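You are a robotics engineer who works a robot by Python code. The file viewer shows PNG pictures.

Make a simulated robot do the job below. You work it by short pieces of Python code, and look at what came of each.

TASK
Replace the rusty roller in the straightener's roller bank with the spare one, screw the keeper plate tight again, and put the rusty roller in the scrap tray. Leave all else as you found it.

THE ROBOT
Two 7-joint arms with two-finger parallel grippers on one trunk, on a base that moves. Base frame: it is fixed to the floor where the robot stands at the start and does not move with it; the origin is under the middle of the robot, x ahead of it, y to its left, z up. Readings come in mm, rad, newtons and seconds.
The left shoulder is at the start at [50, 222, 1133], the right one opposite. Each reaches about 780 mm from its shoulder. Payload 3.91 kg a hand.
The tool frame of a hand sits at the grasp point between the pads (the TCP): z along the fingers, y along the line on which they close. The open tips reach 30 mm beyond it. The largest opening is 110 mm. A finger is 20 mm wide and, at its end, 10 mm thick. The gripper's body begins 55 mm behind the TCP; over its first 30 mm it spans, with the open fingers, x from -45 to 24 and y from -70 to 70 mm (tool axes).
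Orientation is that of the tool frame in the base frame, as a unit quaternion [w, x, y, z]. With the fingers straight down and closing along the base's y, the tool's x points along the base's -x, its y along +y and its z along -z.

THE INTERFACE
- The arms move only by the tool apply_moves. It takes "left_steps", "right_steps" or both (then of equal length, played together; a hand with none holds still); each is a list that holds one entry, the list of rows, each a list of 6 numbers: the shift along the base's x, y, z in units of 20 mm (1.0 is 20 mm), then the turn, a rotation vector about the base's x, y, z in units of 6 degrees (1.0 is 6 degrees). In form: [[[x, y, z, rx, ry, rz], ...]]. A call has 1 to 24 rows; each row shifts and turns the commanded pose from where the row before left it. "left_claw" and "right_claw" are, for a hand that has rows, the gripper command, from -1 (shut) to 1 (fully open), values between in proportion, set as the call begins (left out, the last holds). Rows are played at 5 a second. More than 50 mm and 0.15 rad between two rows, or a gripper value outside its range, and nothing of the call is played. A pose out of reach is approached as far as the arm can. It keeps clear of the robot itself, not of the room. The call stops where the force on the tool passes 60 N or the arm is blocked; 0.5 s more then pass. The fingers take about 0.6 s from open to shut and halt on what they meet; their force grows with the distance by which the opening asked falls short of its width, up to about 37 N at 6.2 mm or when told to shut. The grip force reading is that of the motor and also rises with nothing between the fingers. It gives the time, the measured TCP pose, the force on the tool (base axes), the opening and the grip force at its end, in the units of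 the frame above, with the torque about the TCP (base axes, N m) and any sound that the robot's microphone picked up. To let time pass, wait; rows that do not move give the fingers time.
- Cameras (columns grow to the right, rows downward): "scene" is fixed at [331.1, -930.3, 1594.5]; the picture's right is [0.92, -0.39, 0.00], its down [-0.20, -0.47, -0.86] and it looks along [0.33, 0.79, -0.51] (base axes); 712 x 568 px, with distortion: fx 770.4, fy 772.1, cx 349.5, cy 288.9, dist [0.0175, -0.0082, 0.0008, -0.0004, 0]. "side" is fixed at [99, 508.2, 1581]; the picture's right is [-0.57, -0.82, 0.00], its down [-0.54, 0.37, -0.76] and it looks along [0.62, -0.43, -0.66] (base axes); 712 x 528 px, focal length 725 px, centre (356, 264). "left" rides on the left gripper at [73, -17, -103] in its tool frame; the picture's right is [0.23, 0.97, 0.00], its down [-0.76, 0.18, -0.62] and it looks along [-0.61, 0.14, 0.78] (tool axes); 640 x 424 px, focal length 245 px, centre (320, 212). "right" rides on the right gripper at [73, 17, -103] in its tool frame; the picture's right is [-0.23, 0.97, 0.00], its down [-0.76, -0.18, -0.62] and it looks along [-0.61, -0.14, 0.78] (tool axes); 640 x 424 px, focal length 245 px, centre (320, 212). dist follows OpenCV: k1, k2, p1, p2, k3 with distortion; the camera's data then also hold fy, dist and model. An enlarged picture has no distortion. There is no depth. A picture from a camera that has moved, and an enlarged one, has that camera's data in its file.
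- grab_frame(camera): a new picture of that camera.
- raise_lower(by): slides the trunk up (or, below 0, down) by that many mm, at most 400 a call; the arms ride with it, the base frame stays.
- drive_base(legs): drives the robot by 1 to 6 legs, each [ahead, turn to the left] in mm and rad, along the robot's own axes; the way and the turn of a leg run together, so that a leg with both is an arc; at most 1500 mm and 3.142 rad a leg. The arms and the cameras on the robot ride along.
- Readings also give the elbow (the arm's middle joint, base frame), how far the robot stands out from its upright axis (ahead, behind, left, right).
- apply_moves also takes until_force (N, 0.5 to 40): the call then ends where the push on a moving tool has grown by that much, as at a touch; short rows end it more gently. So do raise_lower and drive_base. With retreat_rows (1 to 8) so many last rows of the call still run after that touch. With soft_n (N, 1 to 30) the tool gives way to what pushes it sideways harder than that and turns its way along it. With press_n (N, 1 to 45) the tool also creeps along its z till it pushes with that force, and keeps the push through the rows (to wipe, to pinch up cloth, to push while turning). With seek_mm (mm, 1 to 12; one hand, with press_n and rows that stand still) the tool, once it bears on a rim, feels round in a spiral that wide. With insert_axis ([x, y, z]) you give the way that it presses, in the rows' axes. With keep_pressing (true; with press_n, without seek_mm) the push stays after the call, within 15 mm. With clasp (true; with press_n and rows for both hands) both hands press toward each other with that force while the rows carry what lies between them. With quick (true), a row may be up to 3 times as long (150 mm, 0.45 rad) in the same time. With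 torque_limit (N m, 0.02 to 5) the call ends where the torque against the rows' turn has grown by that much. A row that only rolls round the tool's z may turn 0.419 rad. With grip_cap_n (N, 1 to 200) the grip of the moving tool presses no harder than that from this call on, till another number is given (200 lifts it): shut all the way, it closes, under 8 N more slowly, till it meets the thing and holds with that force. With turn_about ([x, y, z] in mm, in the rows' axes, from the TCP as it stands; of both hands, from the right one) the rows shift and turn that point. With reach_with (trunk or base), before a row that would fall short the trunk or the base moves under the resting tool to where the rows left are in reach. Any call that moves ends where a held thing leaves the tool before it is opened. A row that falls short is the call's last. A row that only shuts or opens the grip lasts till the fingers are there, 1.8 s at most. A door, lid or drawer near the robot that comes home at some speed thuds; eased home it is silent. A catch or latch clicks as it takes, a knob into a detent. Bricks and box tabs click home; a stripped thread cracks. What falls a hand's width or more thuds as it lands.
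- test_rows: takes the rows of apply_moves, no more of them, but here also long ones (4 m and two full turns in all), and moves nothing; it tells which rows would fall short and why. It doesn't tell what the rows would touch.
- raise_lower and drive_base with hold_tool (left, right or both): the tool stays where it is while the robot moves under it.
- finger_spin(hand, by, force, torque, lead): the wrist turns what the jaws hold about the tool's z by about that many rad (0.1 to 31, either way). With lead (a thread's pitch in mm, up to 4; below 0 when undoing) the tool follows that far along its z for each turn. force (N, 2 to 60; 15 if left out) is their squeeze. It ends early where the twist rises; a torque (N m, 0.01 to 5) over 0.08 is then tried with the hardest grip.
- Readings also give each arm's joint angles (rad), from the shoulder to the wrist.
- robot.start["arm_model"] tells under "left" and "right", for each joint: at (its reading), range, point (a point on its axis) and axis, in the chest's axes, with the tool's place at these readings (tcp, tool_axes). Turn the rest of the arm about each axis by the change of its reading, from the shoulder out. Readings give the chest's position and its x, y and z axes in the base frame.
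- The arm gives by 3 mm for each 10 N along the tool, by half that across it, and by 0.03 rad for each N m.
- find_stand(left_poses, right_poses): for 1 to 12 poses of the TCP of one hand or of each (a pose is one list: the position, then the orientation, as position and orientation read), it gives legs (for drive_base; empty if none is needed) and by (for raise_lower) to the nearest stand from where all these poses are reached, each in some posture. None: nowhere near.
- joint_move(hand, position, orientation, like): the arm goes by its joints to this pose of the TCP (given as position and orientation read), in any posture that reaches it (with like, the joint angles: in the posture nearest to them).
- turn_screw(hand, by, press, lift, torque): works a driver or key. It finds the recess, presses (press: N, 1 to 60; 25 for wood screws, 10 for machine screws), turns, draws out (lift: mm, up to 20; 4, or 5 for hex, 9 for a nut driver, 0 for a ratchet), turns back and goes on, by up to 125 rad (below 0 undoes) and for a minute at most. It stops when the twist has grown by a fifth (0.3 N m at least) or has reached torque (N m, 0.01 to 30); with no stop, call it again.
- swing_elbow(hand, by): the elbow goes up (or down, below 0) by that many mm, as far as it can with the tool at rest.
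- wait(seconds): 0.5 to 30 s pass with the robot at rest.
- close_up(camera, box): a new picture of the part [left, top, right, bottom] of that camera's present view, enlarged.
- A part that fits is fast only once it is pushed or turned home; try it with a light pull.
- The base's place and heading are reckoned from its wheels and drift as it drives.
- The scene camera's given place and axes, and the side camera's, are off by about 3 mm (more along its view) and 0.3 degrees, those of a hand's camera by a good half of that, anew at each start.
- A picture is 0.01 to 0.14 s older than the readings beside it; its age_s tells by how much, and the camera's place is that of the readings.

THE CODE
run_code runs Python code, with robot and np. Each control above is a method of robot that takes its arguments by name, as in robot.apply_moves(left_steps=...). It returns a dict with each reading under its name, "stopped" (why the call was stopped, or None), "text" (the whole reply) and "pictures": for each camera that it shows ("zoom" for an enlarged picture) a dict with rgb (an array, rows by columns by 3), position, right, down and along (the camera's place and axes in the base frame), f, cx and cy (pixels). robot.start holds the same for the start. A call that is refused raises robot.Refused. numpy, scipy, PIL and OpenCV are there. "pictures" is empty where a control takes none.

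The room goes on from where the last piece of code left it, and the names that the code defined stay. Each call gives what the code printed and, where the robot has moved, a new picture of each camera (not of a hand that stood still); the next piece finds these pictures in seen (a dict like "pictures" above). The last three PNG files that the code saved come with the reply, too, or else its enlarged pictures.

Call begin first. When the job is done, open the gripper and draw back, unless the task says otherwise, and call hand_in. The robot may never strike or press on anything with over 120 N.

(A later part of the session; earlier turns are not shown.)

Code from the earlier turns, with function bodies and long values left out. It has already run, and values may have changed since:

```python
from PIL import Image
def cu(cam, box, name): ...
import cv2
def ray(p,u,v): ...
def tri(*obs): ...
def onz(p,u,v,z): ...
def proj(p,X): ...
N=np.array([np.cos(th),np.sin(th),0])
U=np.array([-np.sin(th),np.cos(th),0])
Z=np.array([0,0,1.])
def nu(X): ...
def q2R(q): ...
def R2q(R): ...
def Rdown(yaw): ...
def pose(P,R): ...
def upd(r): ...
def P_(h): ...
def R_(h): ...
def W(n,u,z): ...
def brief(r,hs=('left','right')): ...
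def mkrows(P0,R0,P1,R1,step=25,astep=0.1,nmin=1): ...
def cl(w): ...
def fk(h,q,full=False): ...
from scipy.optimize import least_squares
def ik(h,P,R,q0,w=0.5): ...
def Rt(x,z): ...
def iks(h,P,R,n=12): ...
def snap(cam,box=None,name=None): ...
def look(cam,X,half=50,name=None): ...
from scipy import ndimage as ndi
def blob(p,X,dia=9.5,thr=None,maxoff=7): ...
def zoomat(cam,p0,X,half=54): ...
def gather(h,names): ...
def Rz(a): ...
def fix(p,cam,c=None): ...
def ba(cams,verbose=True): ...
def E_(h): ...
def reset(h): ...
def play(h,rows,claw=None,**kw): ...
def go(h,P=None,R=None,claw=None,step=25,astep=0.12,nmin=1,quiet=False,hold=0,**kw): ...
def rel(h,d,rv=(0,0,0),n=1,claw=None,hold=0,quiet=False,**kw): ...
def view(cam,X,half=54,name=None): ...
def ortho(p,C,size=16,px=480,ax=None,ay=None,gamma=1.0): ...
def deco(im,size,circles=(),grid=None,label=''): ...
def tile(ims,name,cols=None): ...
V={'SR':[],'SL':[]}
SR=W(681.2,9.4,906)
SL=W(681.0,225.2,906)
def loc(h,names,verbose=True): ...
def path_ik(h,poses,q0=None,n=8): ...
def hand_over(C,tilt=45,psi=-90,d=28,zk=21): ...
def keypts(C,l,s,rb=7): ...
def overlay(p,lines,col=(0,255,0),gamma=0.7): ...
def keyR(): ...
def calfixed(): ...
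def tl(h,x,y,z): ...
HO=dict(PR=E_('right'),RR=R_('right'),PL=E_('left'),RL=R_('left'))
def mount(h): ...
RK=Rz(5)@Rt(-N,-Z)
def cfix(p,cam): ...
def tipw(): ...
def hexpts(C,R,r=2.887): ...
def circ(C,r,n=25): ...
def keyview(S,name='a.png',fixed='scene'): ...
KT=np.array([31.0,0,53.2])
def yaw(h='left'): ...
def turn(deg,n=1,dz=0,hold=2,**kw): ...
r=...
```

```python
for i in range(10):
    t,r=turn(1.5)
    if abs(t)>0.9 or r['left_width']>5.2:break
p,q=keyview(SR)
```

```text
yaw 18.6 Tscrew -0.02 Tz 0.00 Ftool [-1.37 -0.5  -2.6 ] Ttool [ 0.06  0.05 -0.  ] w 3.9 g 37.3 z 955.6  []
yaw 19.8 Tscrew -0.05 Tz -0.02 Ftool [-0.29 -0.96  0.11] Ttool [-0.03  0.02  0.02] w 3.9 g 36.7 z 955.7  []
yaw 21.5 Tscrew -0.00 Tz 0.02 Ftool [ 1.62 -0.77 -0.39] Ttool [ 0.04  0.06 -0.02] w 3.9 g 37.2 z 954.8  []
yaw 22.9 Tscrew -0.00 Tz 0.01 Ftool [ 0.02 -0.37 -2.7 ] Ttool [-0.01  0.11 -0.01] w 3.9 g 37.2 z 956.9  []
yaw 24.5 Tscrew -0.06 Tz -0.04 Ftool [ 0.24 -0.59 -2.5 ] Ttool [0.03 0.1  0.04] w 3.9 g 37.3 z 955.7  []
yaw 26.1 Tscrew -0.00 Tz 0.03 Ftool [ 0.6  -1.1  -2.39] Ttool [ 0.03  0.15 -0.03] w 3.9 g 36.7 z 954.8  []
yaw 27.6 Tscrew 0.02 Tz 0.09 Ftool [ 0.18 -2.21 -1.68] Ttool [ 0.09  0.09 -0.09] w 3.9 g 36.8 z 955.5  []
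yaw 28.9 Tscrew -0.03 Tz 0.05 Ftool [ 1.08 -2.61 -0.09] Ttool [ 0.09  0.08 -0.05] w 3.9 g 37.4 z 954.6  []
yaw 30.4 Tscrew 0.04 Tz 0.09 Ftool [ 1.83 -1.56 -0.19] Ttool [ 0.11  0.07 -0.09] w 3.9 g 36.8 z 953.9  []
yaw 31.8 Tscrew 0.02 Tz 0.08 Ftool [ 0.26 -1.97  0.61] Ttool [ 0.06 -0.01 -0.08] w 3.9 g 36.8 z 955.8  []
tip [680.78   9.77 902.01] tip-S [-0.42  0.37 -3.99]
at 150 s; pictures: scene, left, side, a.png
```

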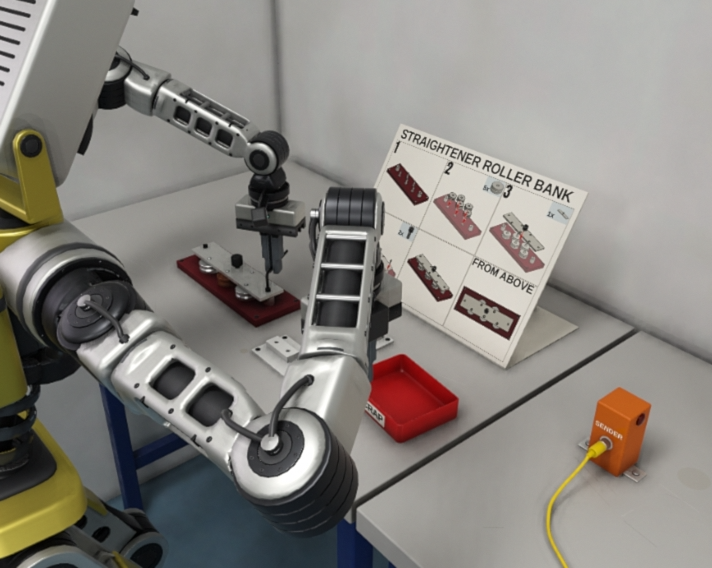

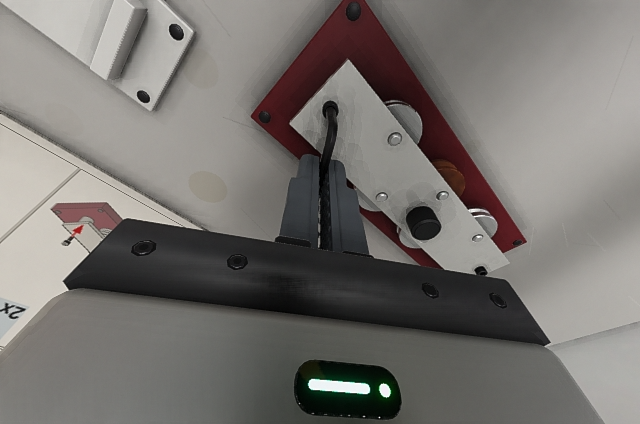

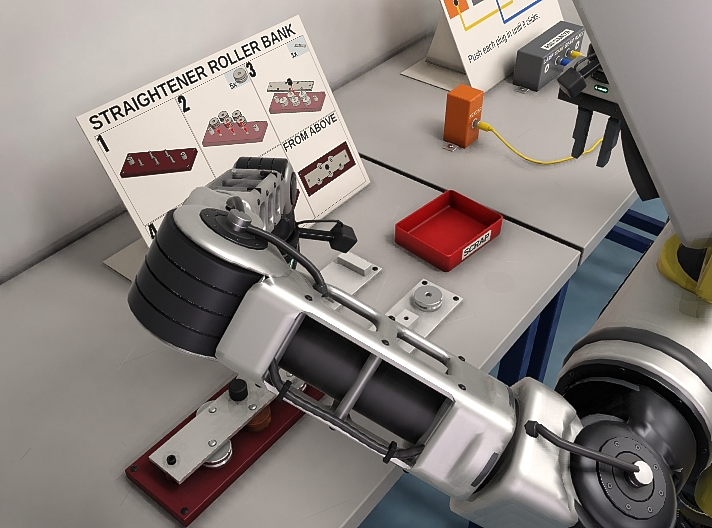

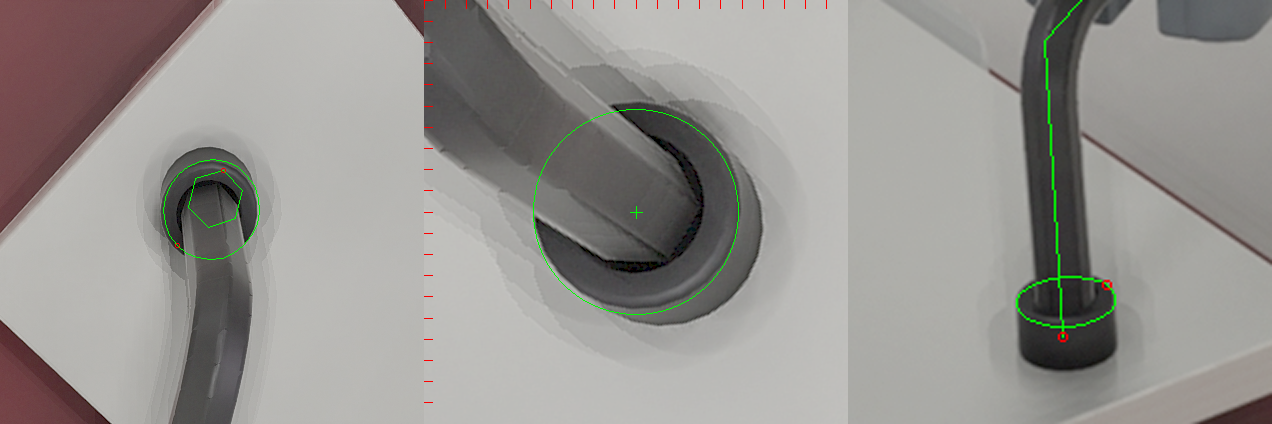

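```python
rel('left',[0,0,10],n=10)
Pup=E_('left');Rup=R_('left')
rel('left',R_('left')@np.array([-25,0,0])+2*Z,n=3,quiet=True)
p=view('left',SR)
tile([deco(ortho(p,SR,20,500,gamma=0.45),20,[4.85]),deco(ortho(V['SR'][0],SR,20,500,gamma=0.45),20,[4.85])],'a.png')
```

```text
t=152.0 stopped=None
 left nu=[706.57  26.52 964.3 ] F=[-0.05  0.54  0.7 ] T=[0.01 0.03 0.04] w=3.9 g=36.7 q=[ 2.06  0.35 -2.19  1.59  2.06 -1.17  1.53]
 >> left joints allow a turn about the tool's z of: [4.538, -1.571]
  est [707.    26.37 965.01]
at 153 s; pictures: scene, left, side, a.png
```

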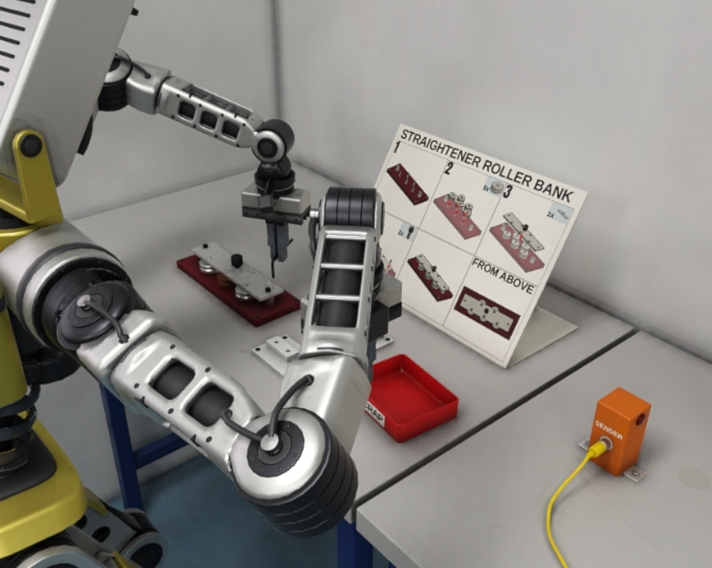

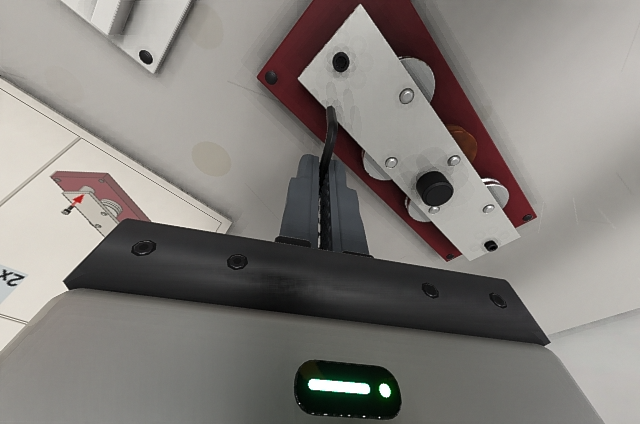

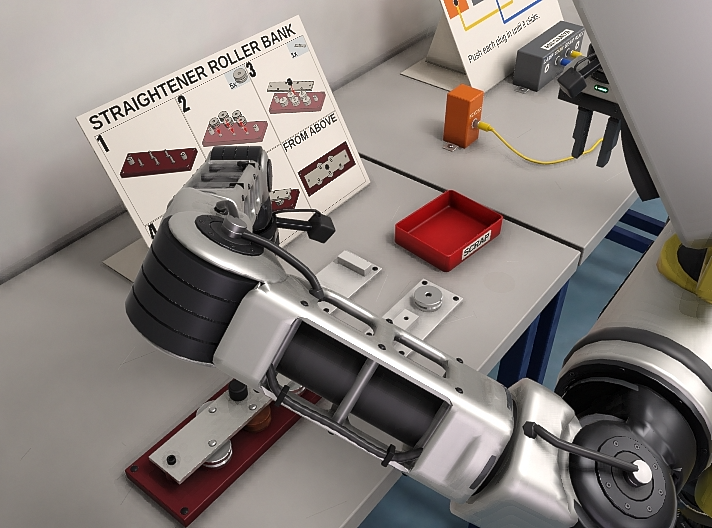

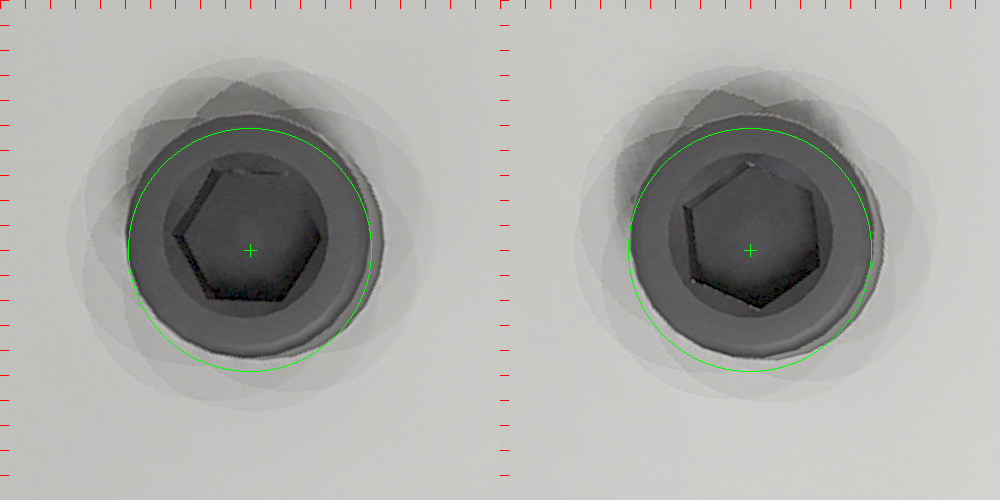

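```python
KT=np.array([30.4,0,53.2])
def findhead(p,S,hh=6.0,rt=4.88,rb=5.0,dbg=None):
    size,px=24,360;s=px/size
    g=ndi.gaussian_filter(ortho(p,S,size,px).astype(float).mean(2),0.8)
    bg=np.percentile(g,80);dk=np.percentile(g,3);thr=dk+0.42*(bg-dk)
    cam=p['position'];v=(cam-S)*[1,1,0]*(hh/(cam[2]-S[2]+hh));sh=np.array([-v@U,-v@N])
    m=ndi.binary_fill_holes(g<thr).astype('u1');cs,_=cv2.findContours(m,cv2.RETR_EXTERNAL,cv2.CHAIN_APPROX_NONE)
    pts=np.concatenate([c[:,0] for c in cs if len(c)>40]).astype(float)
    ok=(g[np.clip(pts[:,1].astype(int),0,px-1),np.clip(pts[:,0].astype(int),0,px-1)]>0)
    mx=ndi.maximum_filter(g,9);mn=ndi.minimum_filter(g,9);ii=pts.astype(int)
    ok=(mx[ii[:,1],ii[:,0]]>dk+0.6*(bg-dk))&(mn[ii[:,1],ii[:,0]]<dk+0.25*(bg-dk))
    pts=(pts[ok]+.5-px/2)/s
    def sd(c):
        q=pts-c;t=np.clip(q@sh/(sh@sh+1e-9),0,1);return np.linalg.norm(q-t[:,None]*sh,axis=1)-(rt+(rb-rt)*np.minimum(1,t*4))
    best=max(((np.abs(sd(np.array([a,b])))<0.2).sum(),a,b) for a in np.arange(-3.5,3.6,.25) for b in np.arange(-3.5,3.6,.25))
    c=least_squares(sd,np.array(best[1:]),loss='cauchy',f_scale=0.08).x
    return S-c[0]*U-c[1]*N,int((np.abs(sd(c))<0.15).sum())
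def align(S,gap=2.0,tol=0.25,it=5):
    for i in range(it):
        p=view('left',S);H,n=findhead(p,S);e=H+gap*Z-tipw()
        print('  head',nu(H),n,'err',nu(e))
        if np.linalg.norm(e[:2])<tol and abs(e[2])<0.8:break
        if abs(e[2])<0.8:e[2]=0
        rel('left',e*(1 if np.linalg.norm(e)>1.5 else 0.8),n=int(np.linalg.norm(e)//3+1),hold=1,quiet=True)
    return H
def insert(S,ang):
    R=Rz(ang)@Rt(-N,-Z)
    go('left',S+8*Z-R@KT,R,quiet=True,step=12);go('left',S+2.5*Z-R@KT,R,quiet=True,step=3)
    align(S)
    r=rel('left',W(0,0,-6.8),n=14,until_force=4,quiet=True)
    r=upd(robot.wait(seconds=0.5));print('depth',S[2]-(P_('left')+R_('left')@KT)[2],S[2]-tipw()[2],'F',nu(np.array(r['left_ft_force'])))
print(nu(findhead(p,SR)[0]-SR))
insert(SR,28.5)
p,q=keyview(SR)
```

```text
[0.79 0.38 0.  ]
  head [681.88   9.99 906.  ] 222 err [ 1.1   0.73 -0.21]
  head [682.25  10.05 906.  ] 213 err [ 0.54  0.25 -0.33]
  head [682.65  10.23 906.  ] 218 err [ 0.51  0.16 -0.3 ]
  head [681.92  10.4  906.  ] 207 err [-0.37  0.5  -0.56]
  head [681.86   9.47 906.  ] 207 err [-0.16 -0.82 -0.78]
depth 3.883436828971071 3.890732535191546 F [-1.78 -1.76  0.8 ]
tip [681.51   9.79 902.13] tip-S [ 0.31  0.39 -3.87]
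at 161 s; pictures: scene, left, side, a.png
```

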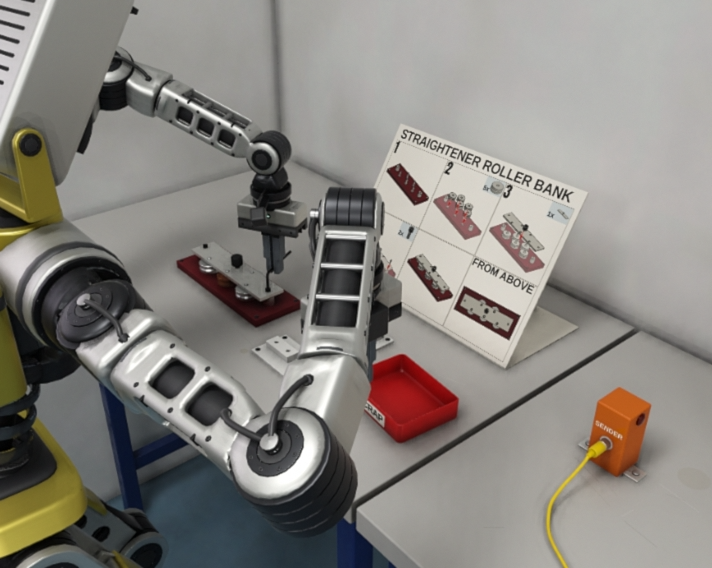

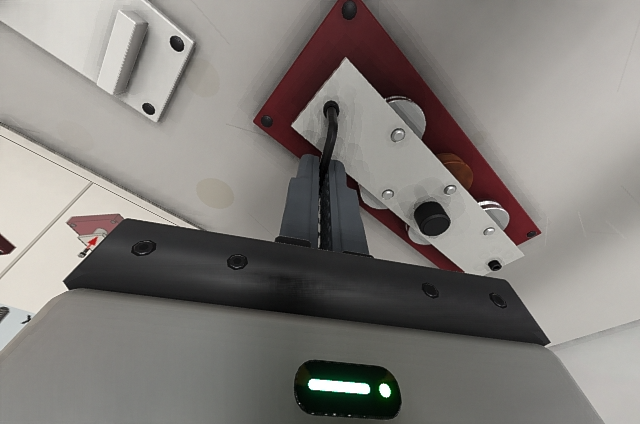

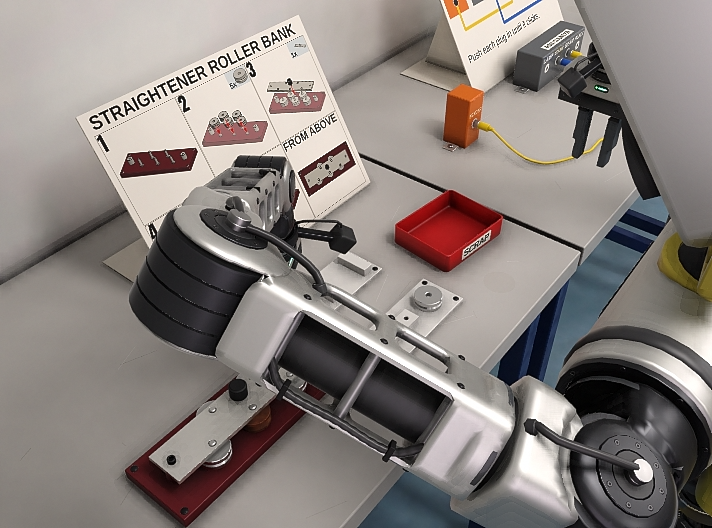

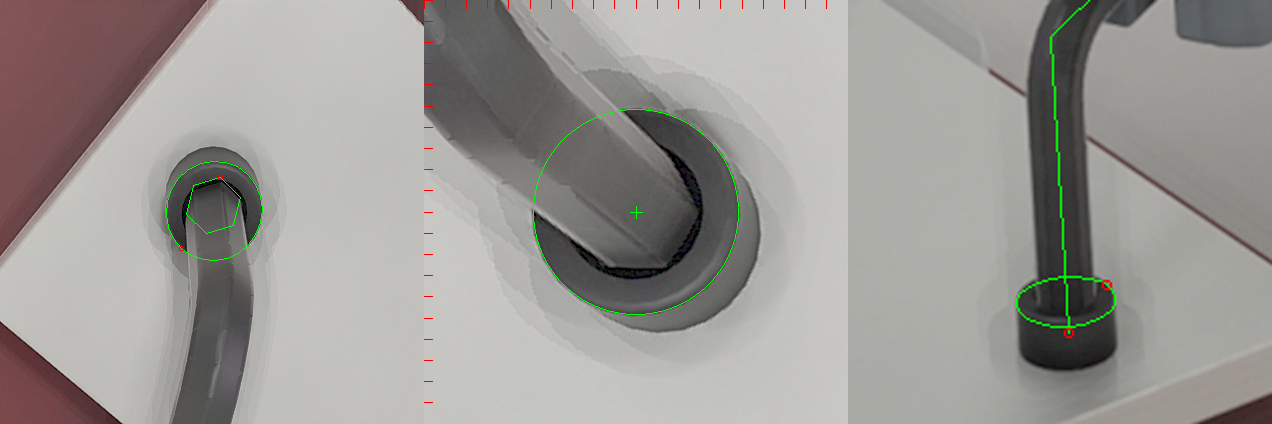

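```python
t,r=turn(-18,n=6)
for i in range(16):
    t,r=turn(-2)
    if abs(t)>0.4 or r['left_width']>4.6:break
r=upd(robot.wait(seconds=2));brief(r,('left',))
p,q=keyview(SR)
```

```text
yaw 10.7 Tscrew -0.00 Tz 0.01 Ftool [ 0.19 -0.36 -0.5 ] Ttool [ 0.02  0.   -0.01] w 3.9 g 36.9 z 954.7  []
yaw 8.4 Tscrew 0.05 Tz 0.05 Ftool [-0.27  0.1   0.6 ] Ttool [-0.   -0.01 -0.05] w 3.9 g 37.3 z 955.4  []
yaw 6.4 Tscrew 0.02 Tz 0.00 Ftool [0.89 0.71 0.1 ] Ttool [-0.01 -0.   -0.  ] w 3.9 g 37.4 z 954.2  []
yaw 4.3 Tscrew 0.03 Tz 0.02 Ftool [ 0.14  0.48 -0.6 ] Ttool [-0.02 -0.02 -0.02] w 3.9 g 37.2 z 956.1  []
yaw 2.3 Tscrew -0.02 Tz -0.05 Ftool [0.27 1.04 1.2 ] Ttool [-0.04 -0.    0.05] w 3.9 g 37.2 z 954.7  []
yaw 0.1 Tscrew -0.03 Tz 0.00 Ftool [ 0.19 -0.98 -0.7 ] Ttool [ 0.03 -0.01  0.  ] w 3.9 g 37.6 z 955.3  []
yaw -1.6 Tscrew -0.02 Tz 0.02 Ftool [-0.56 -1.39 -0.9 ] Ttool [ 0.04  0.03 -0.02] w 3.9 g 36.4 z 955.0  []
yaw -3.6 Tscrew -0.01 Tz -0.02 Ftool [ 0.47  0.21 -0.9 ] Ttool [0.01 0.01 0.02] w 3.9 g 37.1 z 956.7  []
yaw -5.7 Tscrew 0.02 Tz -0.01 Ftool [ 0.42  1.   -0.1 ] Ttool [-0.03  0.03  0.01] w 3.9 g 36.8 z 955.0  []
yaw -7.7 Tscrew 0.02 Tz -0.04 Ftool [ 0.02  1.83 -0.09] Ttool [-0.05  0.04  0.04] w 3.9 g 36.9 z 954.9  []
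yaw -9.6 Tscrew 0.02 Tz 0.01 Ftool [0.64 0.48 0.2 ] Ttool [-0.03  0.02 -0.01] w 3.9 g 36.6 z 955.5  []
yaw -11.8 Tscrew 0.01 Tz 0.06 Ftool [ 0.35 -1.78 -0.3 ] Ttool [ 0.04 -0.03 -0.06] w 3.9 g 36.8 z 955.1  []
yaw -13.5 Tscrew 0.02 Tz 0.03 Ftool [-0.18 -0.41  0.9 ] Ttool [ 0.02 -0.01 -0.03] w 3.9 g 36.6 z 956.2  []
yaw -15.5 Tscrew 0.04 Tz 0.02 Ftool [2.29 0.55 0.41] Ttool [-0.01  0.04 -0.02] w 3.9 g 37.1 z 955.6  []
yaw -17.6 Tscrew 0.02 Tz 0.03 Ftool [-0.1 -0.2  0.1] Ttool [ 0.02 -0.03 -0.03] w 3.9 g 37.0 z 955.9  []
yaw -19.6 Tscrew 0.03 Tz 0.02 Ftool [-0.79  0.24 -0.5 ] Ttool [-0.02 -0.04 -0.02] w 3.9 g 36.9 z 955.2  []
yaw -21.5 Tscrew 0.07 Tz 0.05 Ftool [-1.86  0.56 -0.7 ] Ttool [ 0.   -0.08 -0.05] w 3.9 g 37.3 z 956.1  []
t=175.8 stopped=None
 left nu=[709.92  -1.31 956.1 ] F=[-0.08 -0.6   0.2 ] T=[-0.01 -0.02 -0.01] w=3.9 g=37.6 q=[ 1.94  0.32 -2.06  1.53  1.96 -1.24  0.67]
tip [681.8    9.52 902.34] tip-S [ 0.6   0.12 -3.66]
at 176 s; pictures: scene, left, side, a.png
```

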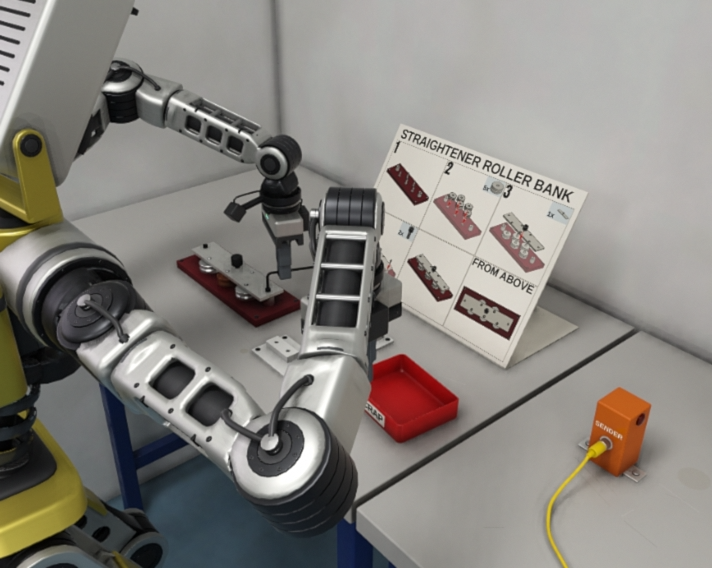

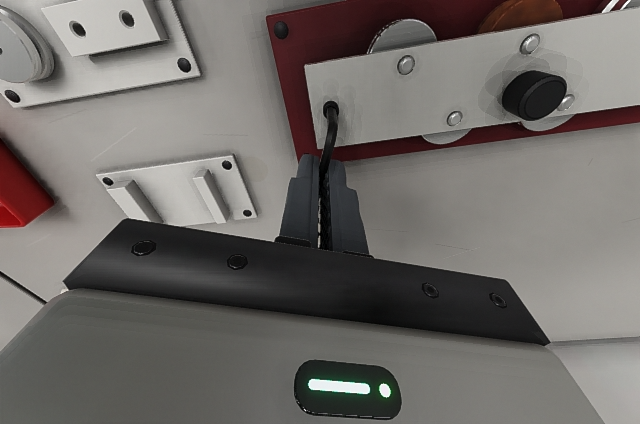

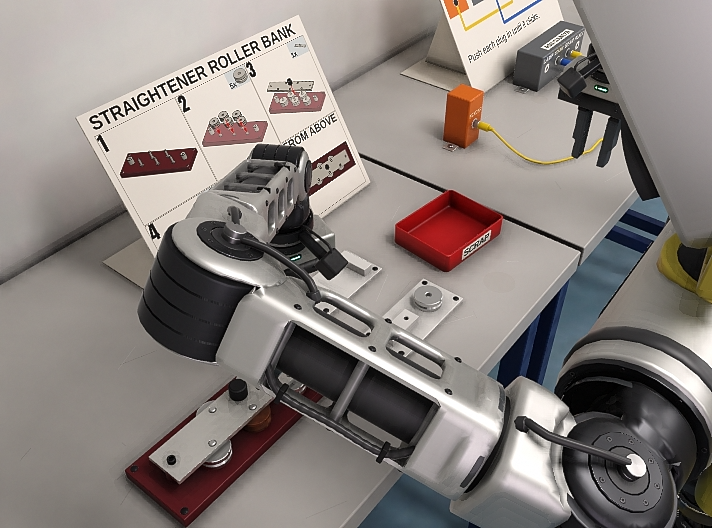

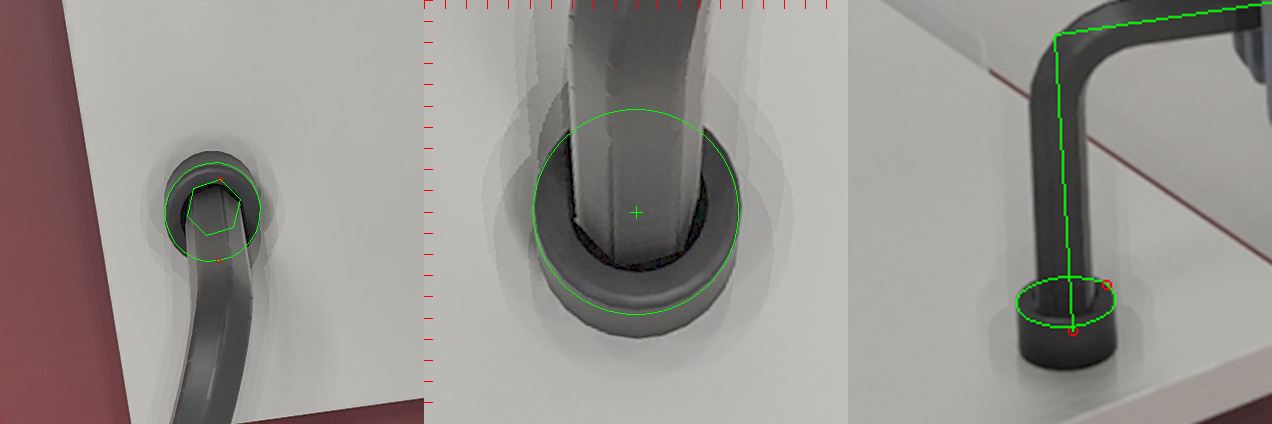

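```python
for i in range(24):
    t,r=turn(-3.5,hold=3)
    if abs(t)>0.35 or r['left_width']>4.6:break
r=upd(robot.wait(seconds=2));brief(r,('left',))
p,q=keyview(SR)
```

```text
yaw -25.2 Tscrew 0.03 Tz -0.01 Ftool [-1.22  1.29  0.11] Ttool [-0.05 -0.05  0.01] w 3.9 g 37.0 z 954.6  []
yaw -28.5 Tscrew 0.06 Tz 0.01 Ftool [-1.39  1.63 -1.49] Ttool [-0.11 -0.07 -0.01] w 3.9 g 37.6 z 955.0  []
yaw -32.0 Tscrew 0.06 Tz -0.01 Ftool [-0.82  2.3  -0.68] Ttool [-0.08 -0.09  0.01] w 3.9 g 36.5 z 955.0  []
yaw -35.7 Tscrew -0.00 Tz -0.04 Ftool [-0.43  1.21 -0.1 ] Ttool [-0.12 -0.07  0.04] w 3.9 g 37.0 z 954.9  []
yaw -39.1 Tscrew 0.06 Tz 0.05 Ftool [ 0.02  0.32 -0.5 ] Ttool [ 0.05 -0.08 -0.05] w 3.9 g 36.8 z 955.1  []
yaw -42.6 Tscrew 0.14 Tz 0.12 Ftool [-0.8   0.61 -2.3 ] Ttool [ 0.01 -0.04 -0.12] w 3.9 g 37.0 z 955.2  []
yaw -45.9 Tscrew 0.09 Tz 0.09 Ftool [ 1.56 -0.07  0.41] Ttool [ 0.02 -0.02 -0.09] w 3.9 g 36.9 z 955.0  []
yaw -49.5 Tscrew 0.09 Tz 0.11 Ftool [ 1.62 -0.81  0.01] Ttool [ 0.06 -0.04 -0.11] w 3.9 g 37.2 z 955.4  []
yaw -52.8 Tscrew 0.05 Tz 0.03 Ftool [ 1.4   0.72 -2.19] Ttool [ 0.    0.09 -0.03] w 3.9 g 36.5 z 954.6  []
yaw -56.3 Tscrew 0.14 Tz 0.10 Ftool [ 0.89  1.23 -2.59] Ttool [-0.04  0.09 -0.1 ] w 3.9 g 37.5 z 954.5  []
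yaw -59.9 Tscrew 0.10 Tz 0.06 Ftool [ 0.37  1.31 -3.89] Ttool [-0.04 -0.01 -0.06] w 3.9 g 37.3 z 956.1  []
yaw -63.5 Tscrew 0.05 Tz 0.06 Ftool [-0.94 -0.32 -2.4 ] Ttool [ 0.02 -0.05 -0.06] w 3.9 g 37.4 z 955.9  []
yaw -66.8 Tscrew 0.15 Tz 0.10 Ftool [-1.06  1.59 -2.8 ] Ttool [-0.03 -0.1  -0.1 ] w 3.9 g 37.1 z 954.4  []
yaw -70.3 Tscrew 0.19 Tz 0.14 Ftool [ 0.74  1.55 -3.09] Ttool [-0.06 -0.   -0.14] w 3.9 g 37.3 z 954.5  []
yaw -73.9 Tscrew 0.24 Tz 0.13 Ftool [-1.53  3.67 -2.68] Ttool [-0.1  -0.19 -0.13] w 3.9 g 37.1 z 955.3  []
yaw -77.4 Tscrew 0.23 Tz 0.18 Ftool [-2.15  1.78 -1.89] Ttool [-0.06 -0.09 -0.18] w 3.9 g 37.1 z 954.6  []
yaw -80.7 Tscrew 0.11 Tz 0.09 Ftool [-1.03  0.51 -3.1 ] Ttool [-0.03 -0.03 -0.09] w 3.9 g 36.8 z 954.9  []
yaw -84.4 Tscrew 0.21 Tz 0.15 Ftool [-1.96  2.12 -2.3 ] Ttool [-0.03 -0.15 -0.15] w 3.9 g 37.1 z 955.9  []
yaw -88.1 Tscrew 0.22 Tz 0.17 Ftool [-2.42  1.52 -2.78] Ttool [-0.05 -0.12 -0.17] w 3.9 g 36.9 z 954.8  []
yaw -91.5 Tscrew 0.16 Tz 0.13 Ftool [-0.87  0.91 -0.39] Ttool [-0.09 -0.13 -0.13] w 3.9 g 36.4 z 955.4  []
yaw -94.8 Tscrew 0.12 Tz 0.10 Ftool [-0.99  0.82 -2.9 ] Ttool [-0.   -0.04 -0.1 ] w 3.9 g 37.0 z 955.4  []
yaw -98.2 Tscrew 0.22 Tz 0.17 Ftool [-0.18  1.81 -3.29] Ttool [-0.05 -0.07 -0.17] w 3.9 g 36.8 z 954.7  []
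yaw -101.7 Tscrew 0.21 Tz 0.20 Ftool [-0.13  0.39  0.1 ] Ttool [-0.02 -0.11 -0.2 ] w 3.9 g 36.8 z 956.5  []
yaw -104.7 Tscrew 0.30 Tz 0.25 Ftool [ 0.65  1.53 -0.49] Ttool [-0.08 -0.1  -0.25] w 3.9 g 37.5 z 955.3  []
t=199.4 stopped=None
 left nu=[674.38 -20.62 955.2 ] F=[1.1  0.19 0.1 ] T=[-0.05 -0.02  0.05] w=3.9 g=37.1 q=[ 1.89  0.35 -1.94  1.67  1.84 -1.29 -0.62]
tip [682.39   9.27 902.14] tip-S [ 1.19 -0.13 -3.86]
at 199 s; pictures: scene, left, side, a.png
```

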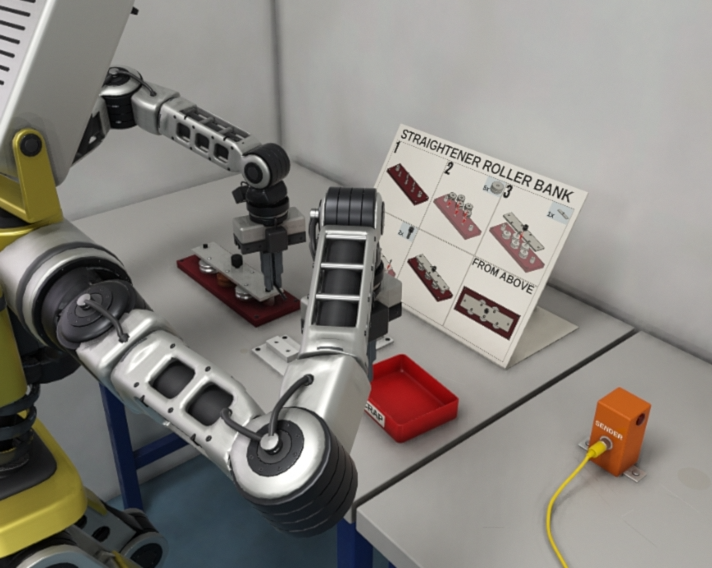

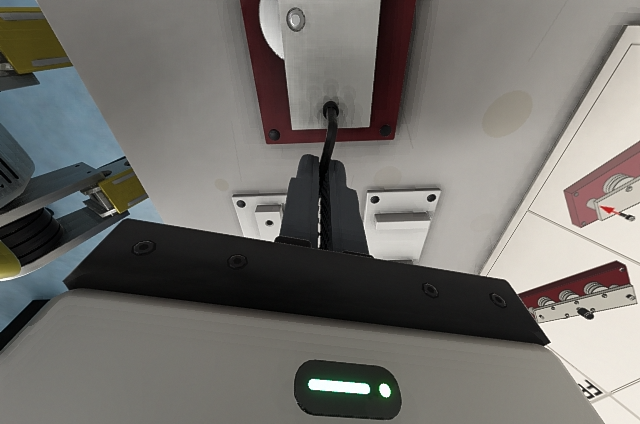

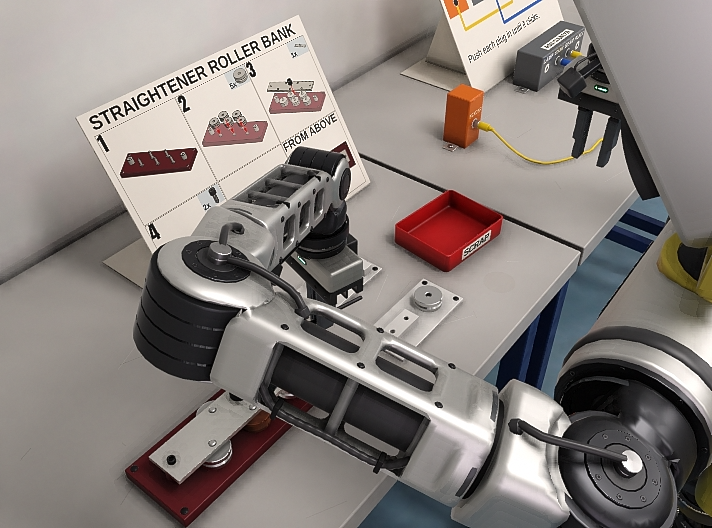

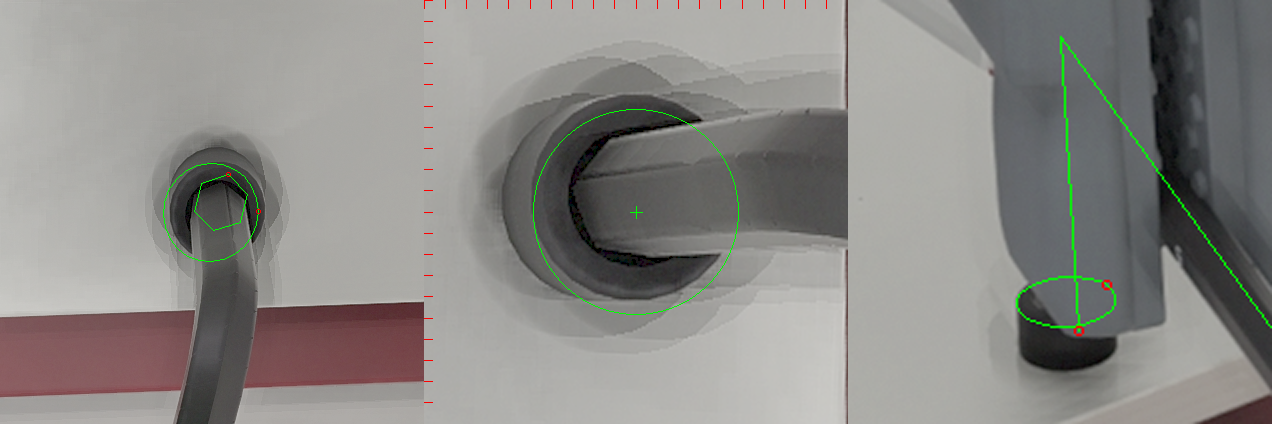

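```python
for i in range(6):
    t,r=turn(7,n=2,hold=2)
for i in range(5):
    t,r=turn(24,n=4,hold=2,dz=0.07)
rel('left',[0,0,8],n=8)
rel('left',R_('left')@np.array([-20,0,0])+25*Z,n=3,quiet=True)
pSR=view('left',SR)
go('left',SR+60*Z-RK@KT,RK,quiet=True)
go('left',SL+60*Z-RK@KT,RK,quiet=True)
insert(SL,5)
p,q=keyview(SL)
Image.fromarray(deco(ortho(pSR,SR,20,400,gamma=0.45),20,[4.85])).save('b.png')
```

```text
yaw -98.8 Tscrew -0.01 Tz -0.01 Ftool [ 0.71 -0.01  0.5 ] Ttool [-0.02  0.04  0.01] w 3.9 g 37.3 z 955.7  []
yaw -91.7 Tscrew -0.01 Tz 0.03 Ftool [ 1.1  -1.37 -3.09] Ttool [ 0.08  0.12 -0.03] w 3.9 g 36.9 z 954.5  []
yaw -84.5 Tscrew -0.20 Tz -0.15 Ftool [ 0.63 -1.48 -4.  ] Ttool [0.03 0.06 0.15] w 3.9 g 37.4 z 953.7  []
yaw -77.9 Tscrew -0.21 Tz -0.16 Ftool [ 2.76 -1.45 -2.59] Ttool [0.06 0.1  0.16] w 3.9 g 37.1 z 954.3  []
yaw -70.8 Tscrew -0.17 Tz -0.07 Ftool [-0.   -3.22 -2.3 ] Ttool [0.02 0.   0.07] w 3.9 g 37.0 z 955.2  []
yaw -63.7 Tscrew -0.16 Tz -0.09 Ftool [ 1.48 -2.18 -2.3 ] Ttool [0.03 0.06 0.09] w 3.9 g 36.9 z 954.5  []
yaw -39.5 Tscrew -0.13 Tz -0.09 Ftool [ 0.26 -1.19  0.3 ] Ttool [ 0.07 -0.05  0.09] w 3.9 g 37.1 z 954.4  []
yaw -15.3 Tscrew -0.09 Tz -0.04 Ftool [-1.97 -1.55 -2.59] Ttool [ 0.   -0.04  0.04] w 3.9 g 36.9 z 954.7  []
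yaw 8.6 Tscrew -0.03 Tz 0.00 Ftool [-0.99 -0.91 -2.61] Ttool [-0.01  0.05 -0.  ] w 3.9 g 36.5 z 954.6  []
yaw 32.3 Tscrew 0.02 Tz 0.00 Ftool [ 2.37  0.6  -0.69] Ttool [-0.03  0.18  0.  ] w 3.9 g 36.8 z 956.9  []
yaw 56.6 Tscrew 0.01 Tz -0.02 Ftool [0.6  0.97 0.6 ] Ttool [-0.06 -0.    0.02] w 3.9 g 36.7 z 956.0  []
t=213.1 stopped=None
 left nu=[698.22  35.92 962.8 ] F=[ 0.12  0.07 -0.3 ] T=[ 0.    0.01 -0.05] w=3.9 g=36.9 q=[ 2.07  0.39 -2.2   1.64  2.05 -1.16  1.97]
 >> left joints allow a turn about the tool's z of: [5.061, -1.222]
  est [698.74  35.37 963.48]
  head [681.64 225.47 906.  ] 199 err [ 0.93  1.08 -0.82]
  head [681.3  225.74 906.  ] 220 err [-0.45  0.44  0.34]
  head [681.33 225.68 906.  ] 216 err [-0.04  0.23  0.52]
depth 3.74449440357796 5.069663247280005 F [0.64 0.75 2.7 ]
tip [681.35 225.41 901.09] tip-S [ 0.35  0.21 -4.91]
at 225 s; pictures: scene, left, side, a.png, b.png
```

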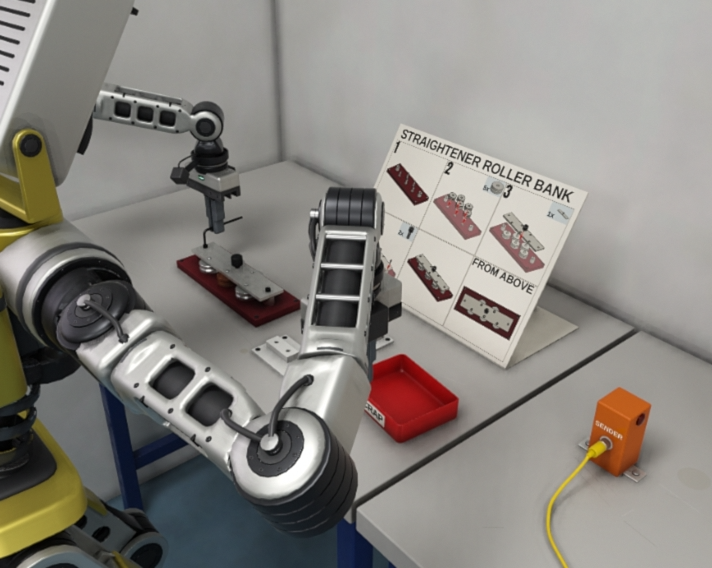

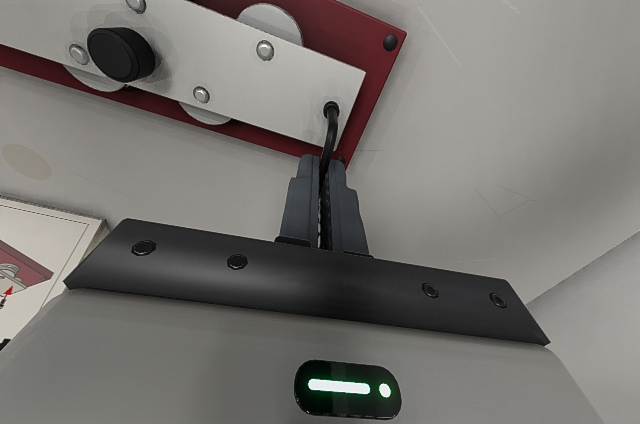

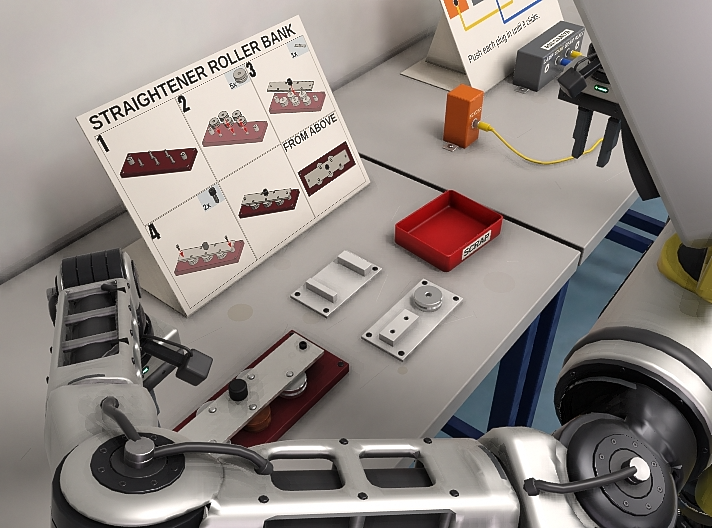

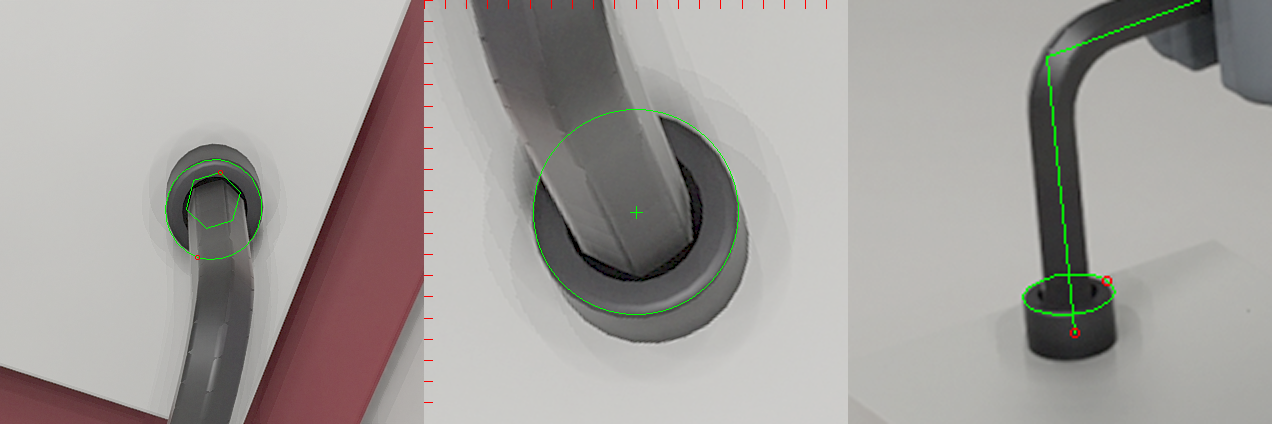

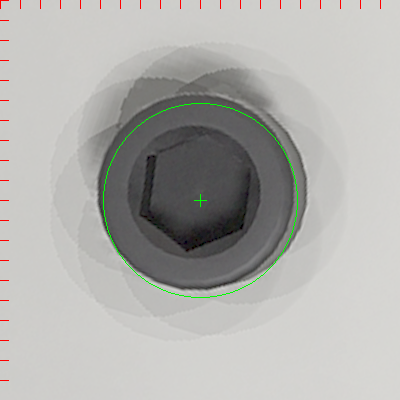

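```python
for i in range(6):
    t,r=turn(3,hold=2)
    if abs(t)>0.7 or r['left_width']>4.8:break
if abs(t)<0.3:
    for i in range(3): t,r=turn(20,n=4,hold=2,dz=0.1)
    rel('left',[0,0,8],n=8)
    rel('left',R_('left')@np.array([-20,0,0])+25*Z,n=3,quiet=True)
    pSL=view('left',SL)
    Image.fromarray(deco(ortho(pSL,SL,20,400,gamma=0.45),20,[4.85])).save('b.png')
```

```text
yaw 7.9 Tscrew 0.01 Tz 0.00 Ftool [-0.55  0.28 -2.51] Ttool [-0.01  0.07 -0.  ] w 3.9 g 36.7 z 954.4  []
yaw 11.0 Tscrew 0.01 Tz -0.01 Ftool [ 0.33  0.71 -3.4 ] Ttool [-0.02  0.07  0.01] w 3.9 g 37.2 z 954.8  []
yaw 14.3 Tscrew -0.00 Tz -0.04 Ftool [-0.33  1.16 -4.31] Ttool [-0.02  0.14  0.04] w 3.9 g 37.0 z 955.1  []
yaw 17.1 Tscrew -0.03 Tz -0.04 Ftool [-0.46  0.36 -3.61] Ttool [-0.    0.13  0.04] w 3.9 g 36.6 z 954.4  []
yaw 20.3 Tscrew -0.01 Tz 0.02 Ftool [ 0.47 -0.94 -2.89] Ttool [ 0.01  0.08 -0.02] w 3.9 g 36.8 z 954.6  []
yaw 23.2 Tscrew 0.00 Tz 0.00 Ftool [-0.38  0.01 -3.7 ] Ttool [ 0.02  0.15 -0.  ] w 3.9 g 37.1 z 955.8  []
yaw 43.1 Tscrew 0.01 Tz 0.03 Ftool [-0.3  -0.53 -2.6 ] Ttool [ 0.06  0.1  -0.03] w 3.9 g 37.0 z 953.3  []
yaw 63.5 Tscrew -0.06 Tz -0.02 Ftool [-0.87 -1.19 -4.7 ] Ttool [0.01 0.13 0.02] w 3.9 g 36.7 z 954.7  []
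yaw 83.3 Tscrew -0.03 Tz 0.00 Ftool [-0.21 -1.1  -3.79] Ttool [ 0.08  0.16 -0.  ] w 3.9 g 36.6 z 954.8  []
t=234.8 stopped=None
 left nu=[683.36 257.62 961.7 ] F=[-0.46 -0.49 -0.8 ] T=[-0.01 -0.01  0.02] w=3.9 g=37.8 q=[ 2.02  1.04 -2.12  1.72  1.77 -1.38  2.04]
 >> left joints allow a turn about the tool's z of: [5.061, -1.047]
  est [683.89 256.47 962.44]
at 236 s; pictures: scene, left, side, b.png
```

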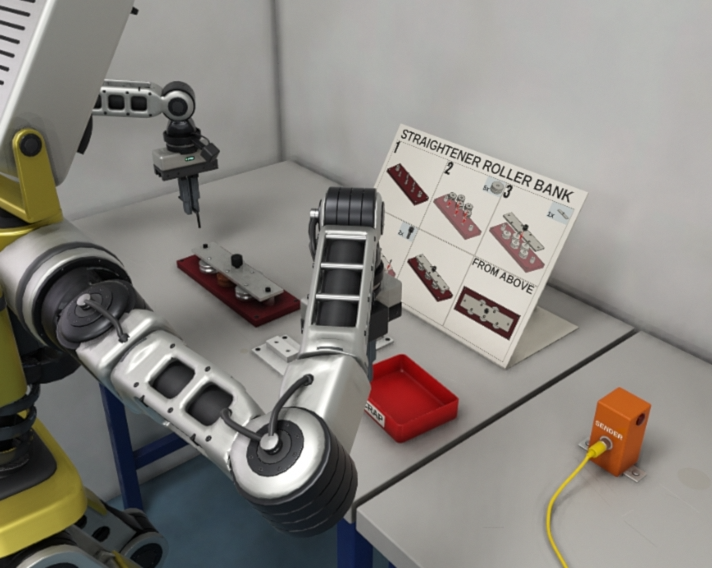

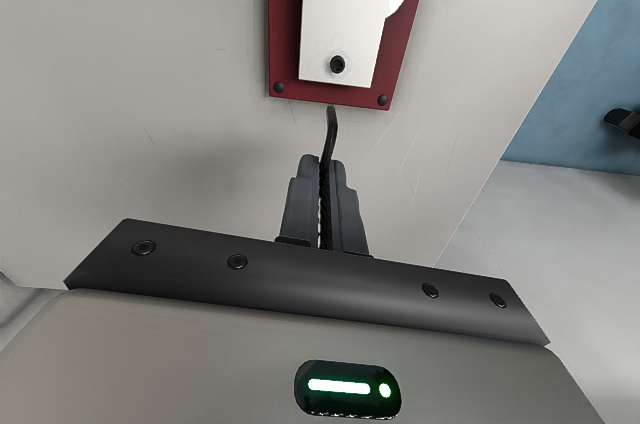

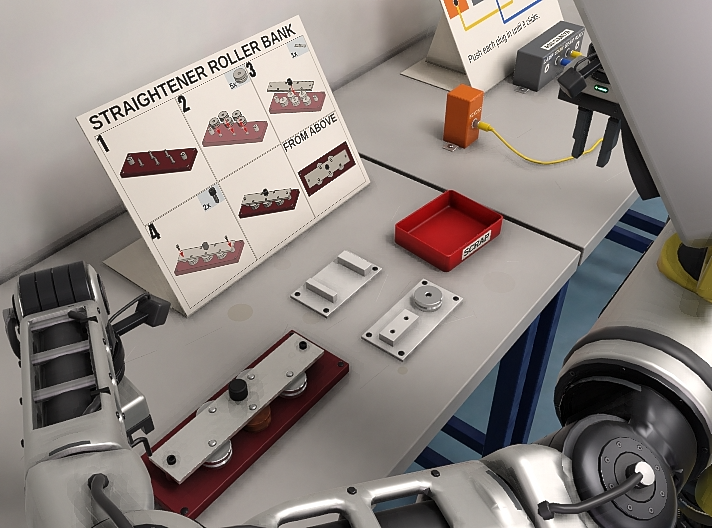

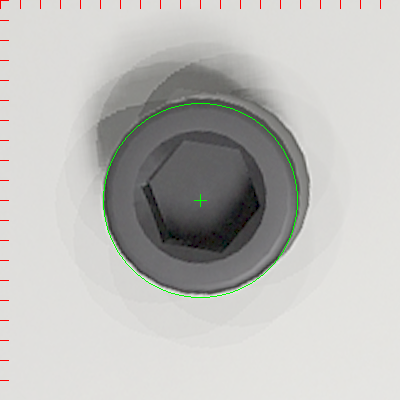

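```python
go('left',W(690,200,1050),Rt(-N,-Z),quiet=True)
go('left',HO['PL']-30*HO['RL'][:,2],HO['RL'],quiet=True)
go('left',HO['PL'],HO['RL'],step=8)
go('right',W(600,-330,1090),Rt(N,-Z),quiet=True,claw=cl(26))
go('right',HO['PR']-70*HO['RR'][:,2],HO['RR'],quiet=True)
go('right',HO['PR']-25*HO['RR'][:,2],HO['RR'],step=10,until_force=5,quiet=True)
go('right',HO['PR'],HO['RR'],step=5,until_force=4)
p=view('right',tl('right',15,0,25),70)
midR=[[tl('right',-20,0,23.3),tl('right',29.3,0,23.3)],[tl('right',10,-13.2,30),tl('right',10,13.2,30)]]
tile([overlay(p,midR),overlay(view('scene',tl('right',-15,0,23),60),midR)],'a.png')
```

```text
t=242.5 stopped=None
 left nu=[ 649.41  -75.35 1012.8 ] F=[-0.29  0.09  0.5 ] T=[-0.   -0.01 -0.01] w=3.9 g=37.1 q=[ 1.77  0.67 -1.77  1.9   2.08 -0.73  1.  ]
 >> left joints allow a turn about the tool's z of: [4.189, -2.443]
  est [ 648.95  -74.7  1013.85] rot err [-0.41 -0.    0.16]
t=251.5 stopped=None
 right nu=[ 683.22 -106.05 1016.6 ] F=[-0.38  0.11  0.1 ] T=[-0.02 -0.01  0.  ] w=26.4 g=0.0 q=[ 1.66  0.75 -1.64  1.8  -1.04  0.89  0.89]
 >> right joints allow a turn about the tool's z of: [2.967, -4.014]
  est [ 682.32 -105.88 1016.4 ] rot err [ 0.23 -0.18  0.06]
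at 252 s; pictures: scene, right, left, side, a.png
```

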